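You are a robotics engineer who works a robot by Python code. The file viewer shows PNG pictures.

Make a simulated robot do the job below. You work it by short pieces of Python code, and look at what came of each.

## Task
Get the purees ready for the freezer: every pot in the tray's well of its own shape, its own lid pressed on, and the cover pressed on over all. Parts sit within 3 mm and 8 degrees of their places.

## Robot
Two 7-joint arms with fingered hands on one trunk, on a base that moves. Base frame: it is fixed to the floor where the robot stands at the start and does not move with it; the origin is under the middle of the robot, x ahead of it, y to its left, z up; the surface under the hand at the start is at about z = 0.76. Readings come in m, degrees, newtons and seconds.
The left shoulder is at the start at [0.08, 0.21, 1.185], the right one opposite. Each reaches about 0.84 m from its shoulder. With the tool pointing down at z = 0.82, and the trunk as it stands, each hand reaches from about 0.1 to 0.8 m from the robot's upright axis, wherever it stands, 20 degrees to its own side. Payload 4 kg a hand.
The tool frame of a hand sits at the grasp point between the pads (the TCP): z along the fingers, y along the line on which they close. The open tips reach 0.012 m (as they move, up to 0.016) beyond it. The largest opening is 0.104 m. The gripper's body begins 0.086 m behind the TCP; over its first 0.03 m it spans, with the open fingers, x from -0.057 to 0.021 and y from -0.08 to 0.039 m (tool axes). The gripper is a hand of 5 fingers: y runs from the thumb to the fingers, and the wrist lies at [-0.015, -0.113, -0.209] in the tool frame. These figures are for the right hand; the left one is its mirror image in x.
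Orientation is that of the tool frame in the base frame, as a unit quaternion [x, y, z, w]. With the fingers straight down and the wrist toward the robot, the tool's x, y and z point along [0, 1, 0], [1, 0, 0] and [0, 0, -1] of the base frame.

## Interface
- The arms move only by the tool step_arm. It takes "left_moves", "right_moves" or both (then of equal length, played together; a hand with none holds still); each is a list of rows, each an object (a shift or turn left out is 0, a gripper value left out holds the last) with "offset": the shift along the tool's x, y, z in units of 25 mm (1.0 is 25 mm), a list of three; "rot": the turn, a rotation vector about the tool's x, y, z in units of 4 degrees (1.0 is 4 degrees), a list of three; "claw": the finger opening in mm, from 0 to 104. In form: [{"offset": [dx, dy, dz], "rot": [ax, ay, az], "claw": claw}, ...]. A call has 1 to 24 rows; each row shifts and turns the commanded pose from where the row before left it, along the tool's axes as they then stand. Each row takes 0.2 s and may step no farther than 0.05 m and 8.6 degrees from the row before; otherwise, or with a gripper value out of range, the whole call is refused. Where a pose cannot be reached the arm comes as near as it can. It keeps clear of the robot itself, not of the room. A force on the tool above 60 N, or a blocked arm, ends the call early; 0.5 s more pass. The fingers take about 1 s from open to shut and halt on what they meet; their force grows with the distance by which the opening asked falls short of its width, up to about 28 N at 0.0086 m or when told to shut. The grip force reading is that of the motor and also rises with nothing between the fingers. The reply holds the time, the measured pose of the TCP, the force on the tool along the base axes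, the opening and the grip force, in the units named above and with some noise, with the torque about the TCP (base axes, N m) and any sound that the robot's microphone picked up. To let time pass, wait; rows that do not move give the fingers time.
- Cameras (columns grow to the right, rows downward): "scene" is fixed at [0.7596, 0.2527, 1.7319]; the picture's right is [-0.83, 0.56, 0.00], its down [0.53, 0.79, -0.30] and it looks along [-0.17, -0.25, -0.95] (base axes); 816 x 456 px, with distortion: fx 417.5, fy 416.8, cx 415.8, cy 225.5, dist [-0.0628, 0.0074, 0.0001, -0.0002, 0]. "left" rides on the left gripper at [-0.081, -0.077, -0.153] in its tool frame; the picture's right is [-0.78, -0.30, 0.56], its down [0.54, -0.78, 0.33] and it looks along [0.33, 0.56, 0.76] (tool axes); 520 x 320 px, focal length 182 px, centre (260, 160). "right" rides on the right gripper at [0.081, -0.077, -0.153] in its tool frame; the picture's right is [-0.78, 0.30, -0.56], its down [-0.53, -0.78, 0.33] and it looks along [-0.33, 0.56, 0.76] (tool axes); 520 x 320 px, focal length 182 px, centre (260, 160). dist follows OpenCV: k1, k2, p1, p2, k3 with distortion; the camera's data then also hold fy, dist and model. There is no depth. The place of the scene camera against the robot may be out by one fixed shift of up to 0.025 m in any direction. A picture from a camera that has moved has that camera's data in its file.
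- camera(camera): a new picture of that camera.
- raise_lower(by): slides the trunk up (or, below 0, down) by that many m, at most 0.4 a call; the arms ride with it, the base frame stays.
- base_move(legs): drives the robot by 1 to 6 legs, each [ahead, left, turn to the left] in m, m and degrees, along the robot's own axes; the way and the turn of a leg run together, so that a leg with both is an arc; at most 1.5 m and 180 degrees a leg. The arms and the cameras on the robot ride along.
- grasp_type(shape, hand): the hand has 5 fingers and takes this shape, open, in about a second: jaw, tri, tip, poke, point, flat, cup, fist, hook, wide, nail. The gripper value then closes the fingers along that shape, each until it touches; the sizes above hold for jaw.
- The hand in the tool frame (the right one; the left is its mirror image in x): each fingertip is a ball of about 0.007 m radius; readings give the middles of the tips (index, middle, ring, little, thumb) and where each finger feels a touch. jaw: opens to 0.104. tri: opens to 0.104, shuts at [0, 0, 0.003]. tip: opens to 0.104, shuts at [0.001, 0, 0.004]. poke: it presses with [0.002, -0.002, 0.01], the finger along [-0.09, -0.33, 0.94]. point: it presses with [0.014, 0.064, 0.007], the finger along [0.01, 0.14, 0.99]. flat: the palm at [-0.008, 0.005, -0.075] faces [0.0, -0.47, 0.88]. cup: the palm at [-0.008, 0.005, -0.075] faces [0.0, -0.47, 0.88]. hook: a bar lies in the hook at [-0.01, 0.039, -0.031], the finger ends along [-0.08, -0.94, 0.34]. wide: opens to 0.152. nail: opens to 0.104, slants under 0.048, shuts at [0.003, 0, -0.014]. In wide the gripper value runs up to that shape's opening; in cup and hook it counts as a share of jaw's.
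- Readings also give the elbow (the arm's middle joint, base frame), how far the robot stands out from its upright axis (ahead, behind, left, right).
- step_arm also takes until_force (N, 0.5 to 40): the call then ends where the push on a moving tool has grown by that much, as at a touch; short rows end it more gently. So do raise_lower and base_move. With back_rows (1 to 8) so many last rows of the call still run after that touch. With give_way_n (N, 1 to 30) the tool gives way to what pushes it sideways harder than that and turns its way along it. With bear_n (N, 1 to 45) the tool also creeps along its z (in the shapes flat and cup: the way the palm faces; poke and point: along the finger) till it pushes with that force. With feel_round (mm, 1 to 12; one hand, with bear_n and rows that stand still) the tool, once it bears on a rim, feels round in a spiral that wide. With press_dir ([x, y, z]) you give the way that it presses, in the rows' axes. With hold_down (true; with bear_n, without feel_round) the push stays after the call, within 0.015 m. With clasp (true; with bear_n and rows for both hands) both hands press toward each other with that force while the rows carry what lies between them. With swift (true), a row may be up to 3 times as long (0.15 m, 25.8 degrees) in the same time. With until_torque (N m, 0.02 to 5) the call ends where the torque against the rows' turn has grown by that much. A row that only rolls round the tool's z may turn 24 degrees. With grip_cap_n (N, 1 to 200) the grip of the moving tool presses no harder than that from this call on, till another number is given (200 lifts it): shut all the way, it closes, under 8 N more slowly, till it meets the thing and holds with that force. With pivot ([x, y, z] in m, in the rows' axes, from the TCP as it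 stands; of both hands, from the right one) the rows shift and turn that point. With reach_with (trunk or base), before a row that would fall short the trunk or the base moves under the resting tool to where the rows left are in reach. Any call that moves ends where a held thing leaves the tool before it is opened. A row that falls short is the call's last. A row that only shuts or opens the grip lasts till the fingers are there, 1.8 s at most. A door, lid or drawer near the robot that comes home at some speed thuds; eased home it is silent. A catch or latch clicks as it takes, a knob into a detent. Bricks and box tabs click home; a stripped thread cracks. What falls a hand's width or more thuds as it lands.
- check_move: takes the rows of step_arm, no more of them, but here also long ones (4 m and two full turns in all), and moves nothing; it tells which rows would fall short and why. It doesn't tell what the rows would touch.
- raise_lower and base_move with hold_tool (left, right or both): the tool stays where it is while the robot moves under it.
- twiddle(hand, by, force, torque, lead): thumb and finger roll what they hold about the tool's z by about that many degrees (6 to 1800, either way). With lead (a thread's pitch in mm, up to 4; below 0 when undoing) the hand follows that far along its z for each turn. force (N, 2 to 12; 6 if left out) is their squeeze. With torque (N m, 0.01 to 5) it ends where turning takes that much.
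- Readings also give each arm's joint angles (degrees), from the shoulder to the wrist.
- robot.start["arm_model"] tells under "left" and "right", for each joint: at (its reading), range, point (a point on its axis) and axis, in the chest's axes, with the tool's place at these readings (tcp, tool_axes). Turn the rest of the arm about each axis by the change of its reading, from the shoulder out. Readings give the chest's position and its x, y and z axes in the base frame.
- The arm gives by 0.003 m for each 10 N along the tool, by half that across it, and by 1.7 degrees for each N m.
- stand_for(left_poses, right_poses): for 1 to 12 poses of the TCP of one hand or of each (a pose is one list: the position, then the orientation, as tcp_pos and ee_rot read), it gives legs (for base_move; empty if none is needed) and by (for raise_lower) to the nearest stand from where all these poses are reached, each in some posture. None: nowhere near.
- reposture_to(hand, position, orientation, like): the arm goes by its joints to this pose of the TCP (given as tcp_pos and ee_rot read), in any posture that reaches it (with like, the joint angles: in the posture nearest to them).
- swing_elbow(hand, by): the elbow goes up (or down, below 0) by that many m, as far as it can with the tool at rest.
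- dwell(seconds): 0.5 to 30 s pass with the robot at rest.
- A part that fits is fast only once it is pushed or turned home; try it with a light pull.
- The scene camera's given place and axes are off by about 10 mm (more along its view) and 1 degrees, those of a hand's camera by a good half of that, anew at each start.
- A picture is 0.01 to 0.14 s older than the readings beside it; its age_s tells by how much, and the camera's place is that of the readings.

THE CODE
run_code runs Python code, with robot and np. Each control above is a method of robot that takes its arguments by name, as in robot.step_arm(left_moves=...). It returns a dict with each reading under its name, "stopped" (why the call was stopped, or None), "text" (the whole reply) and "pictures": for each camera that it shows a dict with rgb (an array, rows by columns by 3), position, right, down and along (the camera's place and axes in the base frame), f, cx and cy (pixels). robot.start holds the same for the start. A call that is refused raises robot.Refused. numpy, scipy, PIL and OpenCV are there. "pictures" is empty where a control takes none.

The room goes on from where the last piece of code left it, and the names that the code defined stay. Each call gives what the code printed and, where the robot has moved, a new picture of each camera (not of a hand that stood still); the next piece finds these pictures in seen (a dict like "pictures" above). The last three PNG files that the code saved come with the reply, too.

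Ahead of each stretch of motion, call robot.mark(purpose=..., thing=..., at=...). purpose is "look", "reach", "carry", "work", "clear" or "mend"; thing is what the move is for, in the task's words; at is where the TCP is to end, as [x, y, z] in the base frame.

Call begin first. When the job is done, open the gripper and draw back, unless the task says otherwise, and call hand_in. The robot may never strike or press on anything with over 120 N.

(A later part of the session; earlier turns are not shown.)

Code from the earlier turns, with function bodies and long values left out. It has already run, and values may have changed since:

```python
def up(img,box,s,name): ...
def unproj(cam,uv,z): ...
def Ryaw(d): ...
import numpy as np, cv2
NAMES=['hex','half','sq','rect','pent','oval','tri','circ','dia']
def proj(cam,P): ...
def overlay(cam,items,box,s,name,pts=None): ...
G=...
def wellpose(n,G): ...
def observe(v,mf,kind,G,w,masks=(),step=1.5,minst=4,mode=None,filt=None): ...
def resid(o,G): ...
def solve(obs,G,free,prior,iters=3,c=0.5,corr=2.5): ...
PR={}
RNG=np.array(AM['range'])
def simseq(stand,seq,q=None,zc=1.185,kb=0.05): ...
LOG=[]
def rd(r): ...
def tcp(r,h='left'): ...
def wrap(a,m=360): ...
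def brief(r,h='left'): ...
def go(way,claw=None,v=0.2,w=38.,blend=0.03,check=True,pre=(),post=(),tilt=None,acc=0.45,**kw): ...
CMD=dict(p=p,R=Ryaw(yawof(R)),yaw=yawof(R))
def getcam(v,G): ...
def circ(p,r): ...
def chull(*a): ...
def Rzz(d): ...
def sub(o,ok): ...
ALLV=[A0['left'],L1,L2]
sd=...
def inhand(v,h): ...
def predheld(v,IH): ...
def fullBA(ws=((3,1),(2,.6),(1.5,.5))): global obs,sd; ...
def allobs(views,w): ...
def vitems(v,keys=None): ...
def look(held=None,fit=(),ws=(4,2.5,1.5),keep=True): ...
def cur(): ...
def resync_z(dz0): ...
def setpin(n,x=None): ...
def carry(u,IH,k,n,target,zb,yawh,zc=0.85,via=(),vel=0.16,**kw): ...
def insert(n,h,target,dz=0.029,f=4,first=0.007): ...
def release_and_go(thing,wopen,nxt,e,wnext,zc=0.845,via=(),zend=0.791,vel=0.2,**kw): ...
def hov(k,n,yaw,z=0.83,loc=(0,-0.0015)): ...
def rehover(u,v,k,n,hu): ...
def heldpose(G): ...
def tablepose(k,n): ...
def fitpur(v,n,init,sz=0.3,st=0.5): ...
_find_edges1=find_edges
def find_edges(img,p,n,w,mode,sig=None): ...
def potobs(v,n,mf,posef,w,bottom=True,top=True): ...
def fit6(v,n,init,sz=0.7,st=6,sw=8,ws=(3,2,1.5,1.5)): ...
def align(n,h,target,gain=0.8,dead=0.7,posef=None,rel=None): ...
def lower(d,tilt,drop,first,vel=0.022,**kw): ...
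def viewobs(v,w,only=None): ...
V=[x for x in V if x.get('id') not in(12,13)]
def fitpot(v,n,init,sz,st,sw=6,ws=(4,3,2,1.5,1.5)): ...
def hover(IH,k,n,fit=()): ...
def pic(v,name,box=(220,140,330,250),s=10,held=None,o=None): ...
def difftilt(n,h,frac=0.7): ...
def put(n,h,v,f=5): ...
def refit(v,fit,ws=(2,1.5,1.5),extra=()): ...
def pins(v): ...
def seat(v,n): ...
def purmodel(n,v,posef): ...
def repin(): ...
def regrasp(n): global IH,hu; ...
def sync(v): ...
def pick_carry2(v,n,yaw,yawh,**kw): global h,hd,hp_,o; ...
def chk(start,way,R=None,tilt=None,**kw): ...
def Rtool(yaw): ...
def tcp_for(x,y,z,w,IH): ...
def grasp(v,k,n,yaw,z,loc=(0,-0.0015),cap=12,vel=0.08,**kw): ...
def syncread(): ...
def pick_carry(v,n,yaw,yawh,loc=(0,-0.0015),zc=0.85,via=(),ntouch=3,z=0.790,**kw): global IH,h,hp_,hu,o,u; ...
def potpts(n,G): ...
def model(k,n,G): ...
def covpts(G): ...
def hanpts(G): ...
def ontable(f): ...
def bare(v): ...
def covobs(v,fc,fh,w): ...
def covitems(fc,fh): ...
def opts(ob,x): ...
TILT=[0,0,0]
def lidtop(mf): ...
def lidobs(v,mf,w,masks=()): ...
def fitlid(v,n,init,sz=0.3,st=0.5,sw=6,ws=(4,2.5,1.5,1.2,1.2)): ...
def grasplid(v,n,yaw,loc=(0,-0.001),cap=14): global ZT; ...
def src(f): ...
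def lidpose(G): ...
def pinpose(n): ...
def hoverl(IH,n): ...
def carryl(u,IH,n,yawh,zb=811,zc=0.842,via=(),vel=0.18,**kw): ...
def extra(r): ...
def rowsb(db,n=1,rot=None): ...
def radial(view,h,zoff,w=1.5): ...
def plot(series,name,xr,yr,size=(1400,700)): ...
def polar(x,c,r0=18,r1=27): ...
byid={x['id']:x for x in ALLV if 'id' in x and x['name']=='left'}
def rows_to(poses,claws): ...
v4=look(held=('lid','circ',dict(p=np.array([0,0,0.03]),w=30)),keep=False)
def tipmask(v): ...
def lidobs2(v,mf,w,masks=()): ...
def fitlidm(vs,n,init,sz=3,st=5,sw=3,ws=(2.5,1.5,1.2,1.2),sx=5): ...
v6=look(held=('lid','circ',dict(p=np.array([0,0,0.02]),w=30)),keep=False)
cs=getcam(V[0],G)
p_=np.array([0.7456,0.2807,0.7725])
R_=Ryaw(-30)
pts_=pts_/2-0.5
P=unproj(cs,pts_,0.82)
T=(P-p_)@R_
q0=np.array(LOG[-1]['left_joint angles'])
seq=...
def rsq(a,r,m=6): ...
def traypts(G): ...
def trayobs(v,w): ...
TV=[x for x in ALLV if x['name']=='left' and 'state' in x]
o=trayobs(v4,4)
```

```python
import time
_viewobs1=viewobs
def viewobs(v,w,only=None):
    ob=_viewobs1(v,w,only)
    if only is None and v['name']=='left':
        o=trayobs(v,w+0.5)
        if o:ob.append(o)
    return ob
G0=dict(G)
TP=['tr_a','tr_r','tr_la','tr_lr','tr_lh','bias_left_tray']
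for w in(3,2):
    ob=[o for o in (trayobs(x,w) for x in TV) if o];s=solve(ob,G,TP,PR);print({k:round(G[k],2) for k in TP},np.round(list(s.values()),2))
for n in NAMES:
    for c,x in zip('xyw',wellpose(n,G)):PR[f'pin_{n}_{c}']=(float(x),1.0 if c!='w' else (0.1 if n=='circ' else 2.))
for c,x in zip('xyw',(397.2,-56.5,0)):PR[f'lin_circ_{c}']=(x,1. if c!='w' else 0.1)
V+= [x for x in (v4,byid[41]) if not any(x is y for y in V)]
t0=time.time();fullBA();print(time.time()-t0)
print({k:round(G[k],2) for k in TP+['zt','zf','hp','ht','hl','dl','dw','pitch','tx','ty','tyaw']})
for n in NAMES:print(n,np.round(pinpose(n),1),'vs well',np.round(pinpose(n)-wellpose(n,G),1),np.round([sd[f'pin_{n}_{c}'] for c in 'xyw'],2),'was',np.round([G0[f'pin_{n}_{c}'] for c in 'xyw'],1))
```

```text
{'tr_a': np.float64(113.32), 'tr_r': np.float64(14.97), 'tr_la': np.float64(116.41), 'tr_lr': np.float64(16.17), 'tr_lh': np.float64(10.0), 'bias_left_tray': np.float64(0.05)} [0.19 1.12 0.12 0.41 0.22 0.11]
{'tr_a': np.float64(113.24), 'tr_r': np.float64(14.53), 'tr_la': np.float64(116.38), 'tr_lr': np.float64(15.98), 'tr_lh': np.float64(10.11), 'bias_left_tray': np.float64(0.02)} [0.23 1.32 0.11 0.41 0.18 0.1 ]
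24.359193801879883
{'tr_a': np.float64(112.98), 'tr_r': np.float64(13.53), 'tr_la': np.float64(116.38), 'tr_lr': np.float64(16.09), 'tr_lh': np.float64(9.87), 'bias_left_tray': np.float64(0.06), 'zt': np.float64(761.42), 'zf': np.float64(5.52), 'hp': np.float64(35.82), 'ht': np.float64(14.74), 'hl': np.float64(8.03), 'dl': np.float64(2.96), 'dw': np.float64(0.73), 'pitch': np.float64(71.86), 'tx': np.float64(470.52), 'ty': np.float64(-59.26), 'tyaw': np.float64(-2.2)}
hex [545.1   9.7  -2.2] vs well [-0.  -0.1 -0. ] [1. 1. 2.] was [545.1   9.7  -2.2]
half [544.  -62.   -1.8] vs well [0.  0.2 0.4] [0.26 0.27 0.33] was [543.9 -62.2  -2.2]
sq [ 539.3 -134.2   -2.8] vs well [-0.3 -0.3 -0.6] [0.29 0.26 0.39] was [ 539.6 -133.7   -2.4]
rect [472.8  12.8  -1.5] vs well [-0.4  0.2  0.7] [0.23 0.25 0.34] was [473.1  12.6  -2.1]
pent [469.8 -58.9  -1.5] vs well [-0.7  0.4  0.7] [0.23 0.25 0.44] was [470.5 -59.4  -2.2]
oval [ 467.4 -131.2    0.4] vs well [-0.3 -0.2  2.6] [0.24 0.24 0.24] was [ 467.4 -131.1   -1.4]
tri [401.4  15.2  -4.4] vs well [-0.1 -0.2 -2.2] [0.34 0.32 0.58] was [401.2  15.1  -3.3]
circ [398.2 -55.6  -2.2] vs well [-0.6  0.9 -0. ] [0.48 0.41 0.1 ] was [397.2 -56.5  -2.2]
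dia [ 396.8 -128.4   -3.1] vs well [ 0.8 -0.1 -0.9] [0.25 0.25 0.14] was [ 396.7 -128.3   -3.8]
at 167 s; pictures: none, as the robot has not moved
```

```python
c_=robot.camera(camera='left');print(c_.keys());print(c_['text'][:400])
sync(v6);s=cur();print(s)
e=hov('lid','dia',G['lid_dia_w']-30,z=0.792,loc=(0.0045,-0.001));print(e,[G[f'lid_dia_{c}'] for c in 'xyw'])
way=[s+[0,0,0.03,0],[0.55,0.0,0.86,-35],[0.80,0.085,0.845,5],[e[0]-0.006,e[1],e[2]+0.02,e[3]],e]
Q=chk(s,way,tilt=TILT,v=0.22,blend=0.03)
```

```text
dict_keys(['stopped', 'text', 'taken', 'pictures'])
taken
[  0.3886988   -0.05044125   0.81790254 -46.92389814]
[ 0.92731174  0.10508717  0.792      18.94452287] [np.float64(925.9049687882167), np.float64(109.01876519755099), np.float64(48.94452287148053)]
16 rows; max turn 6.6 every row is in reach
left fingertips at the last pose, as now bent (base frame): [[0.932, 0.097, 0.782], [0.927, 0.113, 0.782], [0.915, 0.127, 0.85], [0.911, 0.138, 0.855], [0.925, 0.103, 0.783]]
at 167 s; pictures: scene
```

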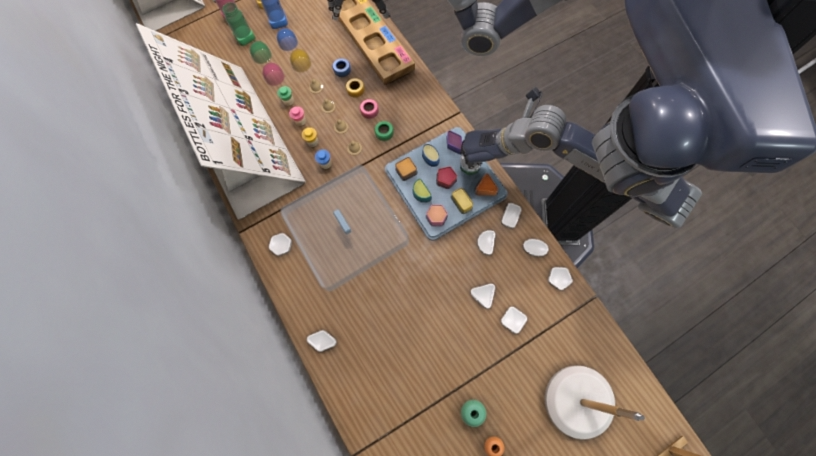

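```python
def synccmd():
    """the pose that the arm is commanded to, from check_move"""
    c=robot.check_move(left_moves=[{}]);T=np.array([x for k,x in c.items() if k.startswith('left fingertips')][0])
    p=(T-np.array(LOG[-1]['left_fingertips'])@CMD['R'].T).mean(0);print('cmd',np.round(p*1e3,1),'was',np.round(CMD['p']*1e3,1));CMD['p']=p
CMD['R']=Ryaw(-47);CMD['yaw']=-47.;synccmd();s=cur()
e=hov('lid','dia',G['lid_dia_w']-30,z=0.793,loc=(0.0045,0.001))
robot.mark(purpose='reach',thing='diamond lid',at=[float(e[0]),float(e[1]),0.7725])
way=[s+[0,0,0.035,0],[0.55,0.0,0.86,-35],[0.80,0.085,0.845,5],[e[0]-0.006,e[1],e[2]+0.02,e[3]],e]
r=go(way,claw=52,v=0.22,blend=0.03,tilt=TILT)
v=look(fit=[('lid','dia')]);pic(v,'a.png',box=(180,110,340,260),s=7)
```

```text
cmd [388.5 -50.5 809.8] was [388.7 -50.4 817.9]
t 171.8 tcp [925.2 105.9 793.1] yaw 19.0 tilt [0.17 0.44] F [0.5, 0.1, 0.3] T [-0.02, 0.0, 0.06] w 0.0521 gf 0.0 stopped None
  tips [[-8.6, 33.0, 3.7], [8.6, 33.4, 3.7], [0.2, -34.0, 3.2]] q [30.9, 45.1, -21.5, 51.7, -10.0, -66.8, 44.1] elbow [0.5342, 0.1968, 0.9614] chest z 1.1862
  > left joints allow a turn about the tool's z of: [90.0, -50.0]
  reading-cmd [-0.2  1.5  0.1] rows 16
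view 48 [ 0.19 -0.    0.38 -0.    0.   -0.  ] sd [0.68 0.71 0.79] tcp_est [925.2 105.6 793.2]
  res {'lid_dia': (34, 0.08)}
  fit {'lid_dia_x': (926.2, 0.3, 0.8), 'lid_dia_y': (109.1, 0.1, 0.9), 'lid_dia_w': (49.3, 0.3, 1.7)}
at 172 s; pictures: scene, left, a.png
```

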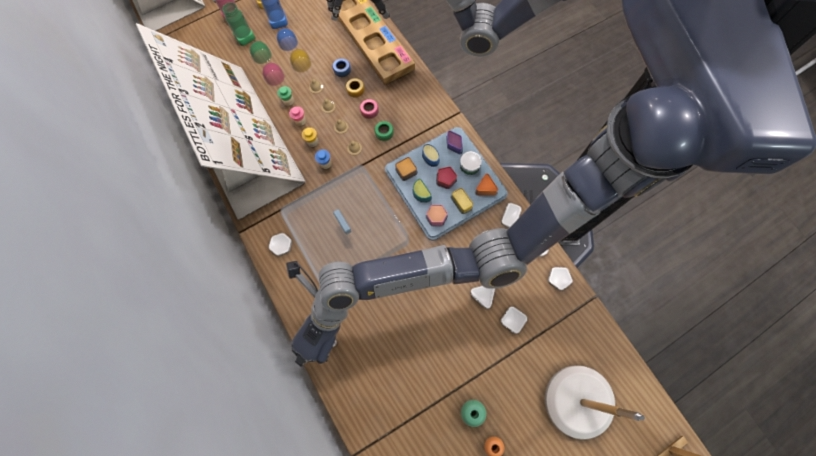

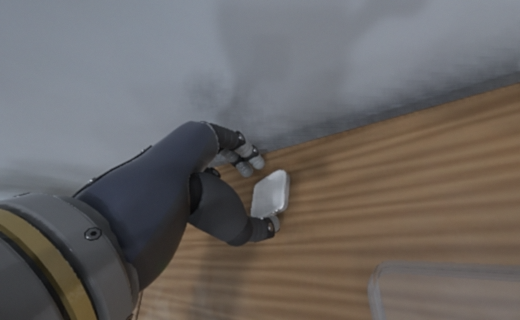

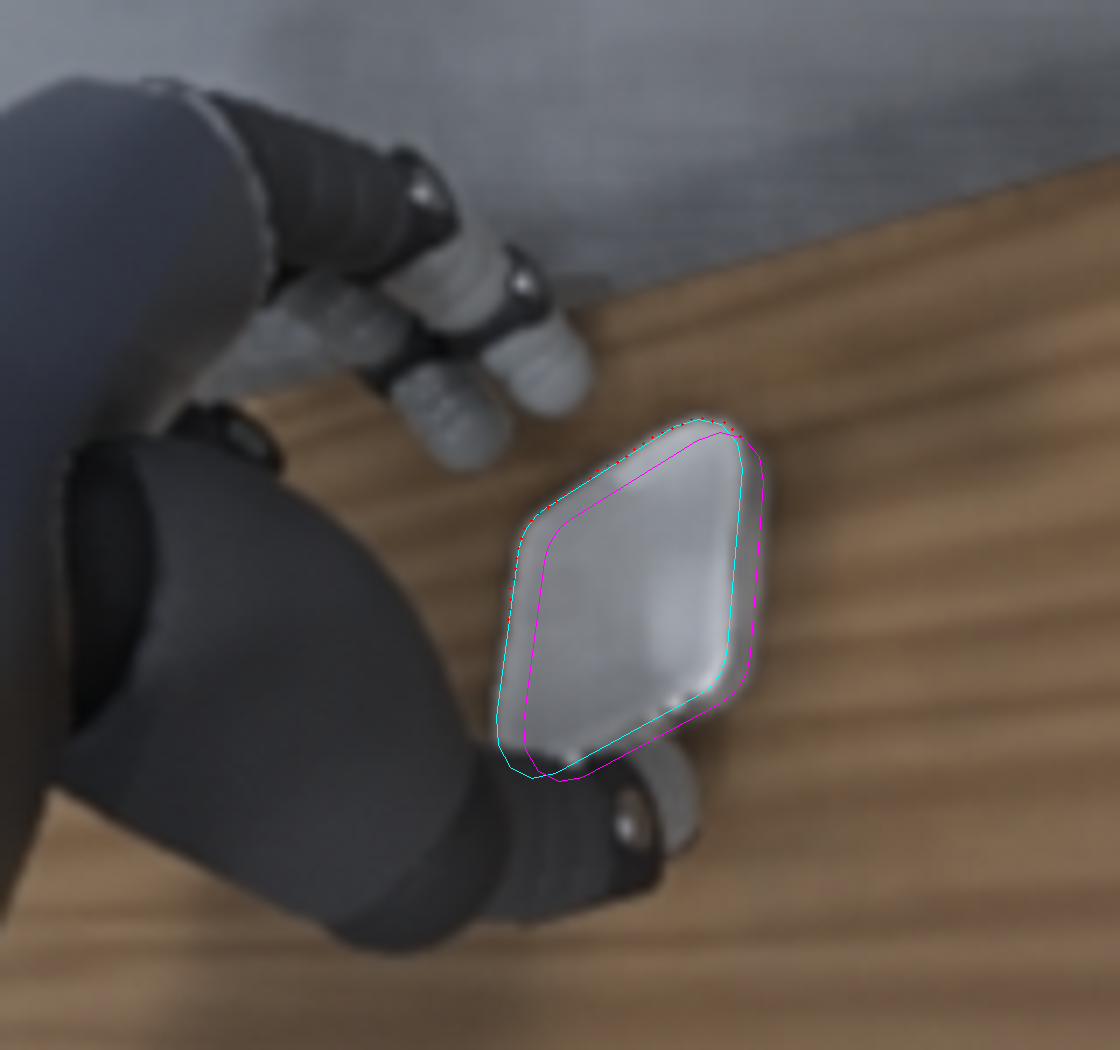

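```python
u,hu,IH=grasplid(v,'dia',19.3,loc=(0.0045,0.0),cap=21)
```

```text
lid [926.2 109.  761.5  49.3  -0.   -0. ] [0.27 0.29 0.46 0.79 0.29 0.28] n 92 res 0.11 mean -0.00
corr [ 2.5 -0.9  0.   0.3]
t 173.8 tcp [927.6 104.6 772.5] yaw 19.2 tilt [0.04 0.25] F [-0.2, -0.3, 0.8] T [0.02, 0.03, -0.01] w 0.052 gf 0.2 stopped stopped in row 7 (left hand): the force on the tool changed by as much as was asked; the commanded pose now lies on the row's line, as far along as the tool got
  tips [[-8.6, 33.0, 3.7], [8.6, 33.4, 3.7], [0.2, -34.0, 3.2]] q [30.0, 45.2, -21.4, 47.4, -10.8, -62.9, 46.0] elbow [0.5355, 0.1929, 0.9606] chest z 1.1862
  > left_touch: [-, -, -, -, [-0.0042, -0.0386, 0.0121]]
  > left joints allow a turn about the tool's z of: [80.0, -40.0]
  > stopped in row 7 (left hand): the force on the tool changed by as much as was asked; the commanded pose now lies on the row's line, as far along as the tool got
contact z 0.7725
t 174.7 tcp [927.7 104.6 772.9] yaw 19.2 tilt [0.04 0.25] F [0.2, -0.2, 0.8] T [0.0, 0.01, 0.01] w 0.0379 gf 17.7 stopped None
  tips [[-8.6, 24.3, 4.4], [9.4, 25.3, 3.8], [0.5, -30.3, 3.6]] q [30.0, 45.2, -21.4, 47.4, -10.8, -62.9, 46.0] elbow [0.5355, 0.1929, 0.9606] chest z 1.1862
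  > left_mean force: [-0.01, -0.02, 0.62]
  > left_touch: [[-0.0093, 0.0189, 0.0036], [0.0087, 0.0196, 0.0041], -, -, [-0.0015, -0.0272, 0.0062]]
  > left joints allow a turn about the tool's z of: [80.0, -40.0]
view 49 [-1.03  0.17 -0.18  0.    0.    0.  ] sd [0.8 0.8 0.8] tcp_est [927.8 103.9 772.4]
  res {}
lid [923.6 108.4 761.4  49.1   0.    0.1] [0.28 0.29 0.4  0.81 0.49 0.43] n 77 res 0.15 mean -0.01
inhand [ 5.6 -2.5 11. ] 29.9
at 175 s; pictures: scene, left, a.png
```

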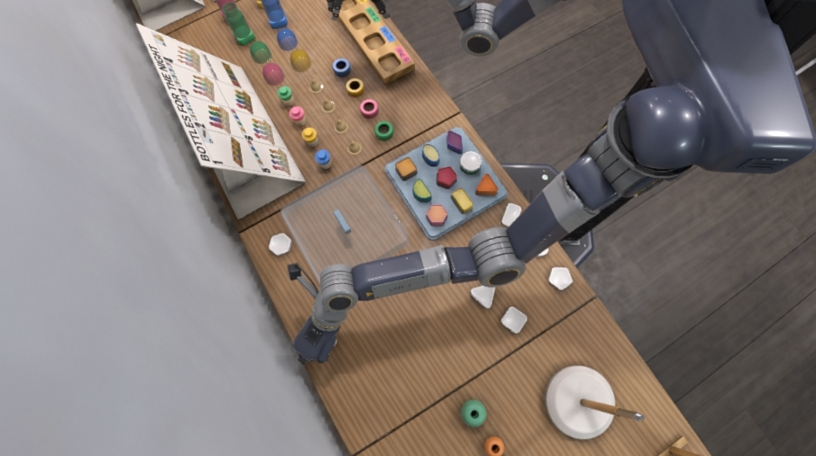

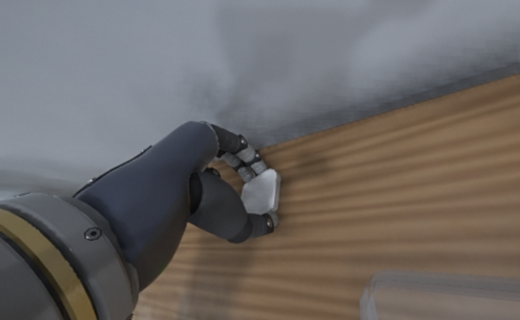

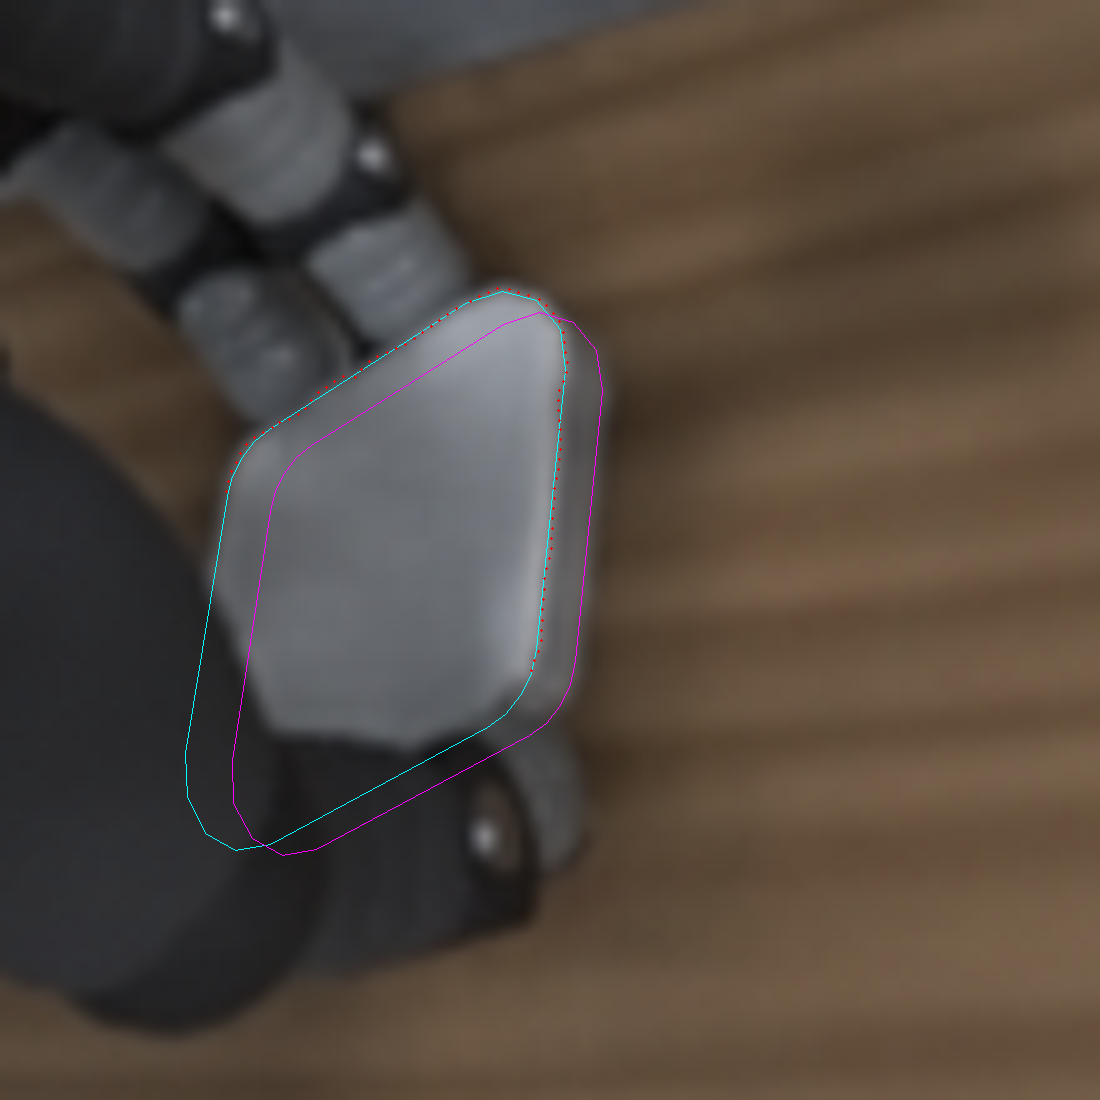

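```python
def hoverl(IH,n):
    v=look(held=('lid',n,IH))
    hp=predheld(v,IH);print('pred',np.round(hp,1))
    h,o=fitlidm([v],n,hp,sz=0.4,st=1.5,sw=3,ws=(3,2,1.5,1.2,1.2));print('pot ',np.round(pinpose(n),1));return v,hp,h,o
v,hp,h,o=carryl(u,IH,'dia',-33,zb=811,zc=0.848,vel=0.22)
pic(v,'a.png',box=(190,100,370,270),s=7,held=('lid','dia'),o=o)
```

```text
to [  0.3959  -0.1345   0.822  -33.0088]
t 179.2 tcp [ 395.6 -135.   820.9] yaw -32.6 tilt [-0.37  0.19] F [-1.7, -0.2, -0.8] T [0.0, 0.01, 0.0] w 0.0353 gf 21.0 stopped None
  tips [[-8.6, 24.3, 4.4], [9.4, 25.3, 3.8], [-0.3, -27.2, 2.8]] q [-6.2, 7.0, -59.0, 111.2, -28.7, -98.4, 59.7] elbow [0.3665, 0.1949, 0.8866] chest z 1.1851
  > left_touch: [[-0.0097, 0.0214, 0.0045], [0.0088, 0.0209, 0.0039], -, -, [0.0001, -0.0224, 0.0025]]
  > left joints allow a turn about the tool's z of: [270.0, -20.0]
  reading-cmd [-0.3 -0.5 -1.1] rows 17
view 50 [-1.28 -0.25 -0.3  -0.   -0.05  0.02] sd [0.36 0.43 0.47] tcp_est [ 395.6 -135.4  820.9]
  res {'pin_pent': (11, 0.66), 'lid_half': (13, 0.08), 'pin_tri': (31, 0.42), 'lin_circ': (40, 0.3), 'pin_rect': (15, 0.4), 'tray_x': (54, 0.38)}
pred [ 396.5 -129.3  809.9   -2.8    0.     0. ]
lid [ 397.6 -130.6  810.    -2.8   -0.8    1.4] [0.4  0.23 0.4  1.1  1.27 1.05] [(55, 0.07, 0.13), (37, -0.16, 0.16)]
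pot  [ 396.8 -128.4   -3.1]
at 179 s; pictures: scene, left, a.png
```

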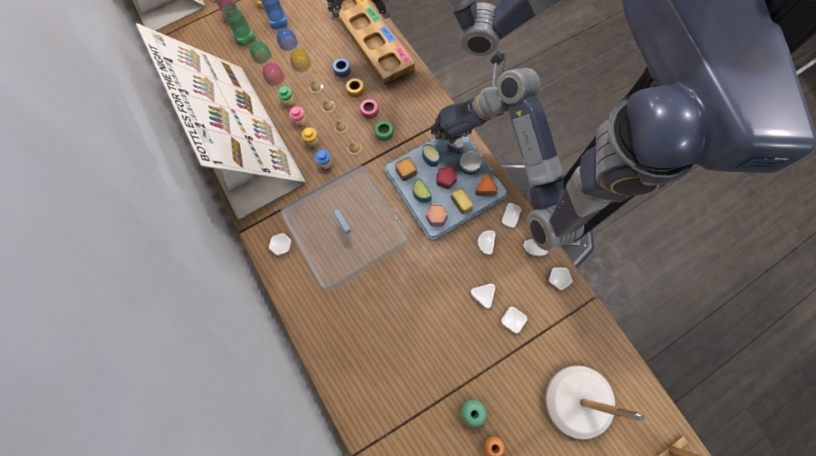

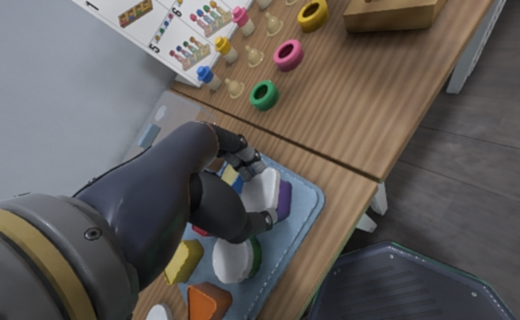

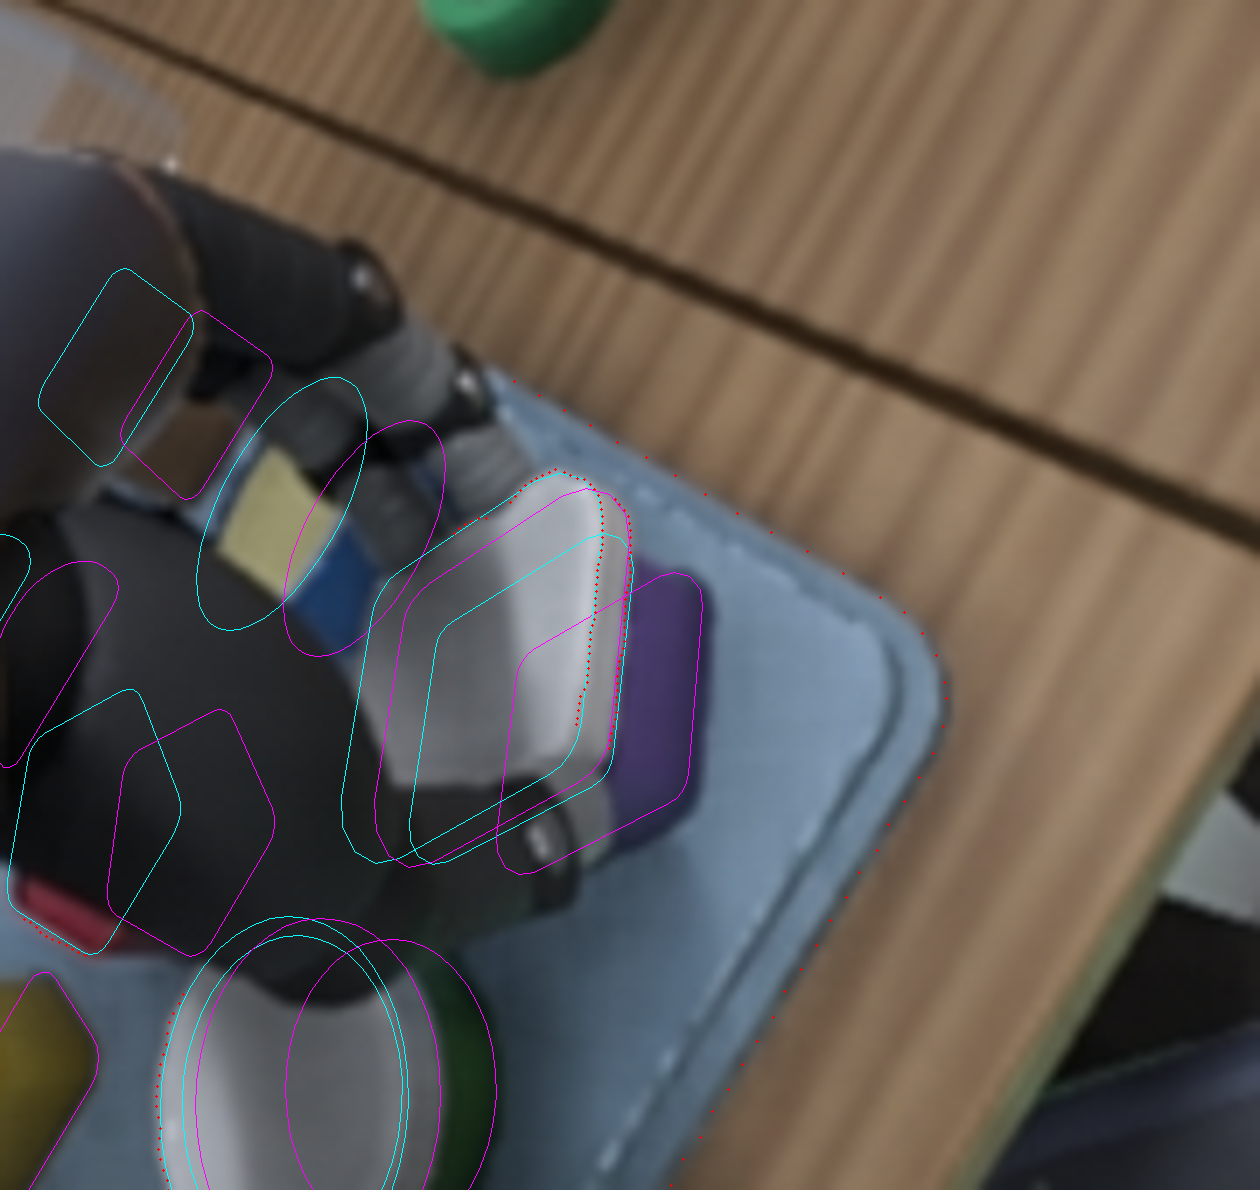

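```python
def rimmodel(n):
    def f(G):
        P=model('pin',n,G);return np.vstack([P[:len(P)//2],model('well',n,G)])
    return f
def rimobs(v,w):
    cam=getcam(v,G);H={};out=[]
    for key in v['state']:
        if key[0]=='well':continue
        P=model(*key,G)
        if np.min((P-cam['position'])@cam['along'])<0.03:continue
        uv=proj(cam,P)
        if np.abs(uv).max()<2000:H[key]=(chull(*[uv+d for d in circ((0,0),1.5)]),np.linalg.norm(P.mean(0)-cam['position']))
    for key,(hh,dist) in H.items():
        if key[0]!='pin' or dist>0.3:continue
        n=key[1];m=len(model('pin',n,G))//2
        o=observe(v,rimmodel(n),'rim',G,w,masks=[x[0] for k,x in H.items() if k!=key],step=1.5,minst=5,filt=lambda ci,co:(co[:,2]>1.15*co[:,0])&(co[:,2]>co[:,1])&(co.sum(1)>ci.sum(1)+25))
        if o:o=sub(o,(o['i']>=m)&(o['j']>=m))
        if o:o['sig']=0.4;o['key']=('rim',n);o['v']=v;out.append(o)
    return out
G['bias_left_rim']=0.;PR['bias_left_rim']=(0,0.4)
for x in [byid[i] for i in (21,24,27,31,38,41)]+[v4,v]:
    print(x['id'],{o['key'][1]:(len(o['q']),round(float(np.median(resid(o,G))),2),round(float(np.std(resid(o,G))),2)) for o in rimobs(x,2)})
```

```text
Traceback (most recent call last):
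  File "code86", line 22, in <module>
    print(x['id'],{o['key'][1]:(len(o['q']),round(float(np.median(resid(o,G))),2),round(float(np.std(resid(o,G))),2)) for o in rimobs(x,2)})
                                                                                                                               ~~~~~~^^^^^
  File "code86", line 16, in rimobs
    o=observe(v,rimmodel(n),'rim',G,w,masks=[x[0] for k,x in H.items() if k!=key],step=1.5,minst=5,filt=lambda ci,co:(co[:,2]>1.15*co[:,0])&(co[:,2]>co[:,1])&(co.sum(1)>ci.sum(1)+25))
KeyError: 'rim'
at 179 s; pictures: none, as the robot has not moved
```

```python
def rimobs(v,w):
    cam=getcam(v,G);H={};out=[]
    for key in v['state']:
        if key[0]=='well':continue
        P=model(*key,G)
        if np.min((P-cam['position'])@cam['along'])<0.03:continue
        uv=proj(cam,P)
        if np.abs(uv).max()<2000:H[key]=(chull(*[uv+d for d in circ((0,0),1.5)]),np.linalg.norm(P.mean(0)-cam['position']))
    for key,(hh,dist) in H.items():
        if key[0]!='pin' or dist>0.3:continue
        n=key[1];m=len(model('pin',n,G))//2
        o=observe(v,rimmodel(n),'rim',G,w,masks=[x[0] for k,x in H.items() if k!=key],step=1.5,minst=5,mode=np.array([.3,.6,.6]),filt=lambda ci,co:(co[:,2]>1.15*co[:,0])&(co[:,2]>co[:,1])&(co.sum(1)>ci.sum(1)+25))
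        if o:o=sub(o,(o['i']>=m)&(o['j']>=m))
        if o:o['sig']=0.4;o['key']=('rim',n);o['v']=v;out.append(o)
    return out
for x in [byid[i] for i in (21,24,27,31,38,41)]+[v4,v]:
    print(x['id'],{o['key'][1]:(len(o['q']),round(float(np.median(resid(o,G))),2),round(float(np.std(resid(o,G))),2)) for o in rimobs(x,2)})
```

```text
21 {'oval': (43, -0.91, 0.33), 'sq': (29, -0.18, 0.35)}
24 {'oval': (19, 0.16, 0.41), 'dia': (39, -0.52, 0.4), 'rect': (9, 0.17, 0.46)}
27 {'dia': (19, -0.06, 0.17), 'circ': (32, -0.7, 0.41)}
31 {'pent': (11, 0.51, 0.19), 'tri': (26, -0.03, 0.39), 'rect': (34, 0.32, 0.57)}
38 {'oval': (18, 0.11, 0.35), 'dia': (38, -0.6, 0.34), 'circ': (27, -0.85, 0.39), 'tri': (35, -1.02, 0.29), 'rect': (7, 0.14, 0.1)}
41 {'oval': (16, 0.09, 0.35), 'dia': (39, -0.33, 0.4), 'circ': (15, -0.65, 0.26), 'tri': (36, -0.87, 0.52)}
45 {'oval': (22, 0.07, 0.23), 'dia': (38, -0.6, 0.34), 'circ': (13, -0.74, 0.29), 'tri': (35, -0.68, 0.5), 'rect': (6, -0.02, 0.48)}
50 {'dia': (26, -0.65, 0.43), 'circ': (23, -0.43, 0.57), 'tri': (36, 0.37, 0.55)}
at 179 s; pictures: none, as the robot has not moved
```

```python
d,tilt,zb=align('dia',h,pinpose('dia'),gain=0.7,dead=0.9,posef=lidpose,rel=v)
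dz=lower(d,tilt,(zb-805)/1e3,0.003,vel=0.02,until_force=3)
IH=inhand(v,h);IH['w']=wrap(IH['w']);v,hp,h,o=hoverl(IH,'dia')
print({o['key'][1]:(len(o['q']),round(float(np.median(resid(o,G))),2)) for o in rimobs(v,2)})
pic(v,'a.png',box=(220,140,330,250),s=10,held=('lid','dia'),o=o)
```

```text
corr [-0.76  2.21 -0.03 -0.32] tilt [-0.2  0.4 -0. ]
t 180.1 tcp [ 396.  -131.6  816.5] yaw -33.2 tilt [-0.26  0.25] F [0.3, 0.5, 0.8] T [0.02, 0.06, 0.0] w 0.0353 gf 20.6 stopped None
  tips [[-8.6, 24.3, 4.4], [9.4, 25.3, 3.8], [-0.3, -27.2, 2.8]] q [-5.1, 4.7, -58.9, 111.5, -30.0, -96.4, 58.2] elbow [0.3573, 0.2042, 0.8881] chest z 1.1851
  > left_touch: [[-0.0091, 0.021, 0.004], [0.0085, 0.0211, 0.0037], -, -, [0.0001, -0.0228, 0.0034]]
  > left joints allow a turn about the tool's z of: [270.0, -20.0]
view 51 [ 0.56  0.11  0.31 -0.    0.01 -0.02] sd [0.35 0.42 0.46] tcp_est [ 395.9 -131.9  815.8]
  res {'pin_pent': (9, 0.57), 'lid_half': (12, 0.18), 'pin_tri': (32, 0.33), 'lin_circ': (35, 0.3), 'pin_rect': (13, 0.61), 'tray_x': (54, 0.33)}
pred [ 397.9 -127.2  804.8   -3.3    0.     0. ]
lid [ 397.9 -127.2  804.9   -3.4   -0.7    1.4] [0.41 0.23 0.4  1.1  1.28 1.03] [(56, 0.08, 0.12), (35, -0.17, 0.18)]
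pot  [ 396.8 -128.4   -3.1]
{'dia': (27, -0.73), 'circ': (22, -0.73), 'tri': (36, -0.05)}
at 180 s; pictures: scene, left, a.png
```

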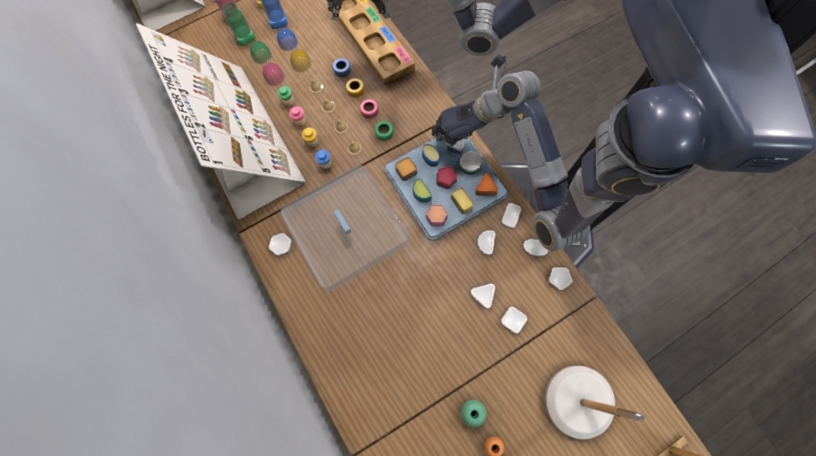

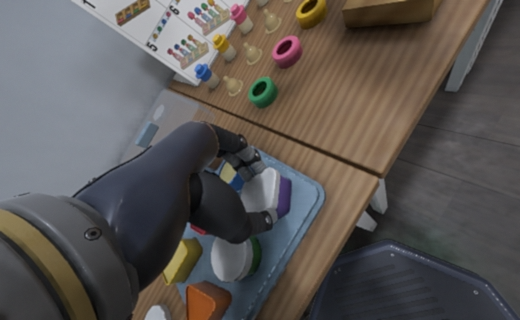

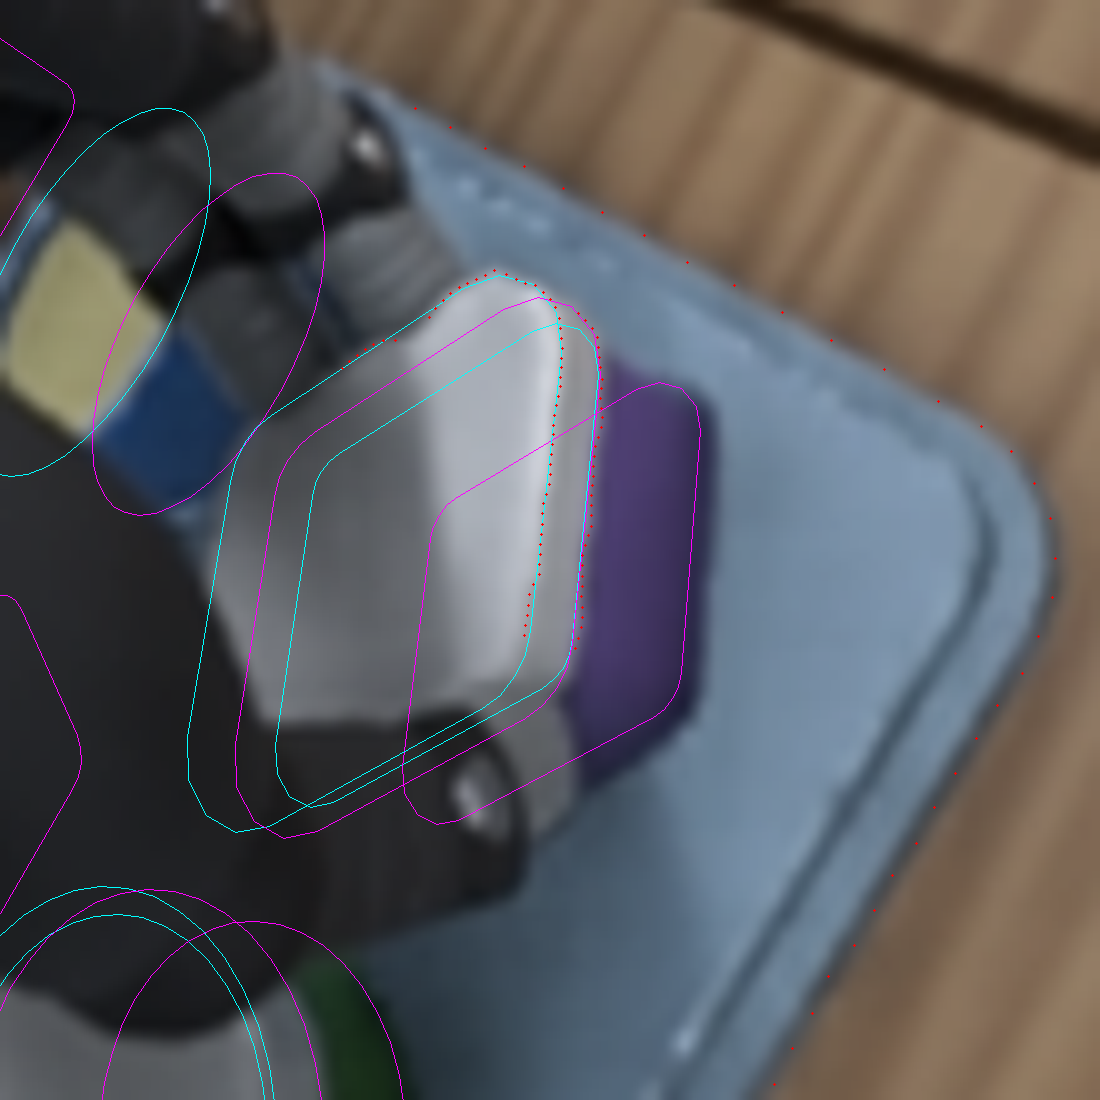

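```python
d,tilt,zb=align('dia',h,pinpose('dia')+[-0.1,0,0],gain=0.5,dead=0.9,posef=lidpose,rel=v)
dz=lower(d,tilt,(zb-795)/1e3,0.0005,vel=0.012,until_force=3,give_way_n=1.2);print('lid bottom',zb-dz)
IH=inhand(v,h);IH['w']=wrap(IH['w']);v,hp,h,o=hoverl(IH,'dia')
pic(v,'a.png',box=(220,140,330,250),s=10,held=('lid','dia'),o=o)
```

```text
corr [-1.12 -1.21 -0.02  0.36] tilt [-0.4  0.7 -0. ]
t 181.3 tcp [ 393.  -132.4  812.9] yaw -32.5 tilt [-0.6   0.85] F [-0.6, -0.9, 0.3] T [-0.03, -0.01, -0.04] w 0.0351 gf 20.4 stopped stopped in row 4 (left hand): the force on the tool changed by as much as was asked; the commanded pose now lies on the row's line, as far along as the tool got
  tips [[-8.6, 24.3, 4.4], [9.4, 25.3, 3.8], [-0.3, -27.2, 2.8]] q [-6.0, 5.5, -59.2, 110.6, -30.5, -97.2, 59.5] elbow [0.3657, 0.2022, 0.8848] chest z 1.185
  > left_touch: [[-0.0092, 0.0213, 0.0042], [0.0098, 0.0214, 0.0041], -, -, [0.0003, -0.0217, 0.0031]]
  > left joints allow a turn about the tool's z of: [270.0, -20.0]
  > stopped in row 4 (left hand): the force on the tool changed by as much as was asked; the commanded pose now lies on the row's line, as far along as the tool got
lid bottom 801.2605488314044
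view 52 [-0.31  0.93 -1.13 -0.02 -0.06  0.02] sd [0.35 0.41 0.46] tcp_est [ 395.3 -133.   814.3]
  res {'pin_pent': (8, 0.81), 'lid_half': (13, 0.11), 'pin_tri': (25, 0.37), 'lin_circ': (39, 0.2), 'pin_rect': (11, 0.3), 'tray_x': (53, 0.37)}
pred [ 397.4 -128.2  803.4   -2.8    0.     0. ]
lid [ 397.5 -128.2  803.5   -3.4   -0.7    1.2] [0.4  0.23 0.4  1.08 1.27 0.98] [(59, 0.07, 0.15), (37, -0.22, 0.22)]
pot  [ 396.8 -128.4   -3.1]
at 181 s; pictures: scene, a.png
```

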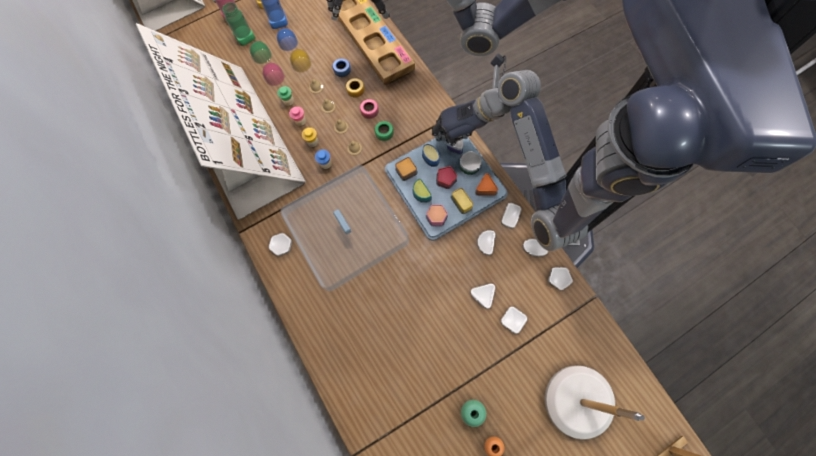

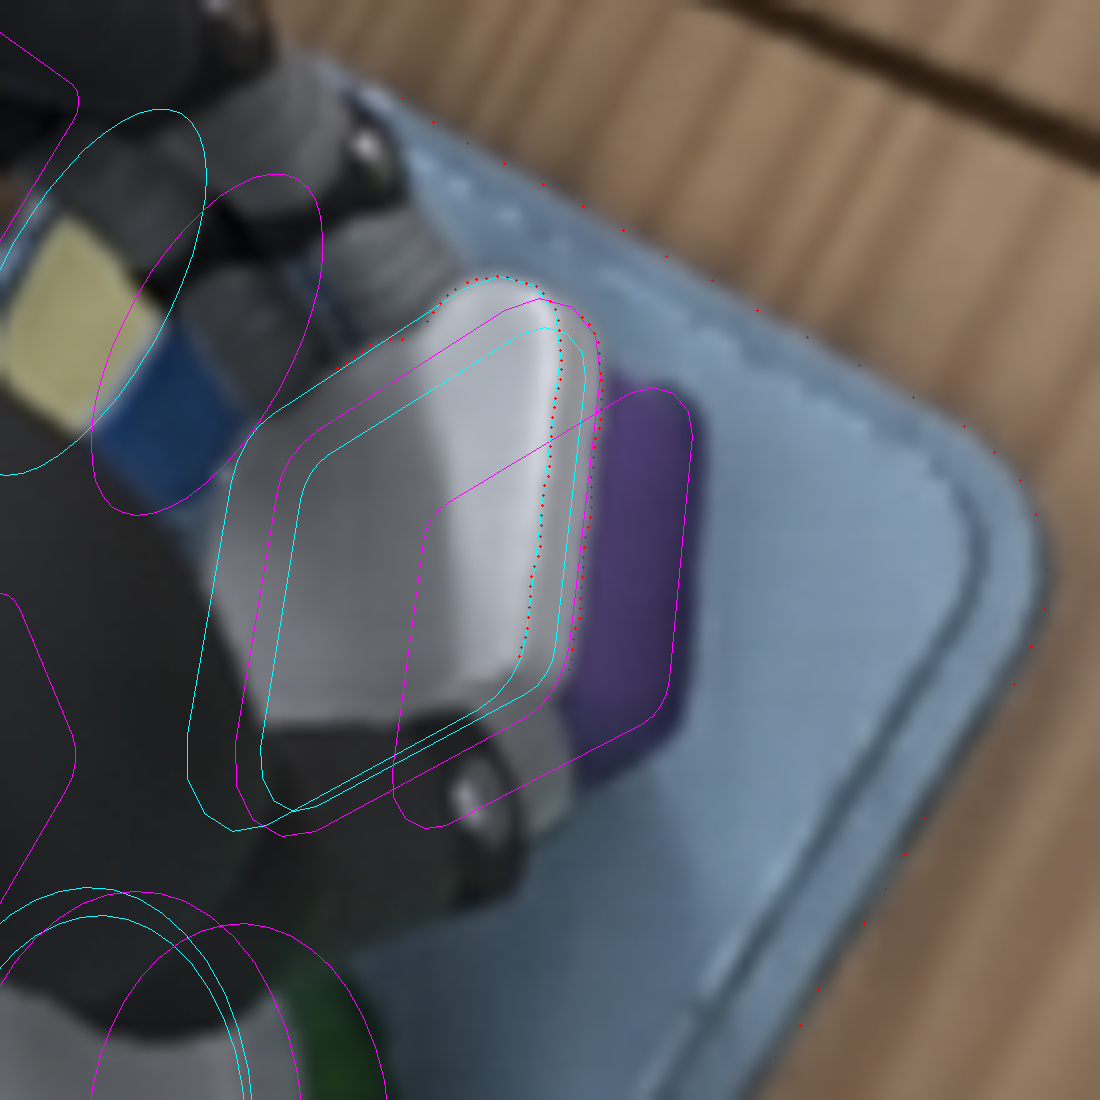

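```python
def nudge(dxy,dw=0.,up_=0.0003,drop=0.009,f=3,vel=0.012):
    s=cur();z0=tcp(LOG[-1])[0][2];dz0=z0-s[2]
    R1=Rzz(dw)@CMD['R'];p1=CMD['p']+np.r_[dxy,up_];N=int(np.ceil(drop/(vel*0.2)))
    rows,p,R=rows_to([(p1,R1)]+[(p1-[0,0,drop*(k+1)/N],R1) for k in range(N)],[None]*(N+1))
    r=rd(robot.step_arm(left_moves=rows,until_force=f,give_way_n=1.2));CMD.update(p=p,R=R,yaw=CMD['yaw']+dw);brief(r);print(extra(r))
    if r['stopped']:resync_z(dz0)
    return (z0-tcp(r)[0][2])*1e3
print(nudge([-0.0013,-0.0001]))
v,hp,h,o=hoverl(IH,'dia')
pic(v,'a.png',box=(220,140,330,250),s=10,held=('lid','dia'),o=o)
```

```text
t 183.0 tcp [ 393.2 -134.   806. ] yaw -32.6 tilt [-0.64  0.69] F [1.0, -0.1, 1.8] T [-0.01, 0.0, 0.0] w 0.0352 gf 21.2 stopped stopped in row 5 (left hand): the force on the tool changed by as much as was asked; the commanded pose now lies on the row's line, as far along as the tool got
  tips [[-8.0, 24.8, 3.7], [9.4, 25.3, 3.8], [-0.3, -27.2, 2.8]] q [-5.8, 4.5, -59.1, 109.7, -31.1, -95.8, 59.9] elbow [0.3548, 0.207, 0.8825] chest z 1.1851
  > left_touch: [[-0.0087, 0.0198, 0.0045], [0.0087, 0.0203, 0.0027], -, -, [-0.0004, -0.0219, 0.0027]]
  > left joints allow a turn about the tool's z of: [270.0, -20.0]
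  > stopped in row 5 (left hand): the force on the tool changed by as much as was asked; the commanded pose now lies on the row's line, as far along as the tool got
["stopped in row 5 (left hand): the force on the tool changed by as much as was asked; the commanded pose now lies on the row's line, as far along as the tool got"]
6.899999999999906
view 53 [ 0.69 -0.02 -0.11 -0.02 -0.04  0.02] sd [0.35 0.44 0.48] tcp_est [ 393.9 -133.1  807.6]
  res {'lid_half': (9, 0.08), 'pin_tri': (34, 0.26), 'lin_circ': (40, 0.26), 'pin_rect': (6, 0.54), 'tray_x': (52, 0.48)}
pred [ 396.  -128.3  796.7   -2.8    0.     0. ]
lid [ 396.1 -128.   796.7   -3.4   -0.5    1.2] [0.45 0.25 0.4  1.17 1.3  1.09] [(54, 0.08, 0.16), (31, -0.19, 0.2)]
pot  [ 396.8 -128.4   -3.1]
at 183 s; pictures: scene, left, a.png
```

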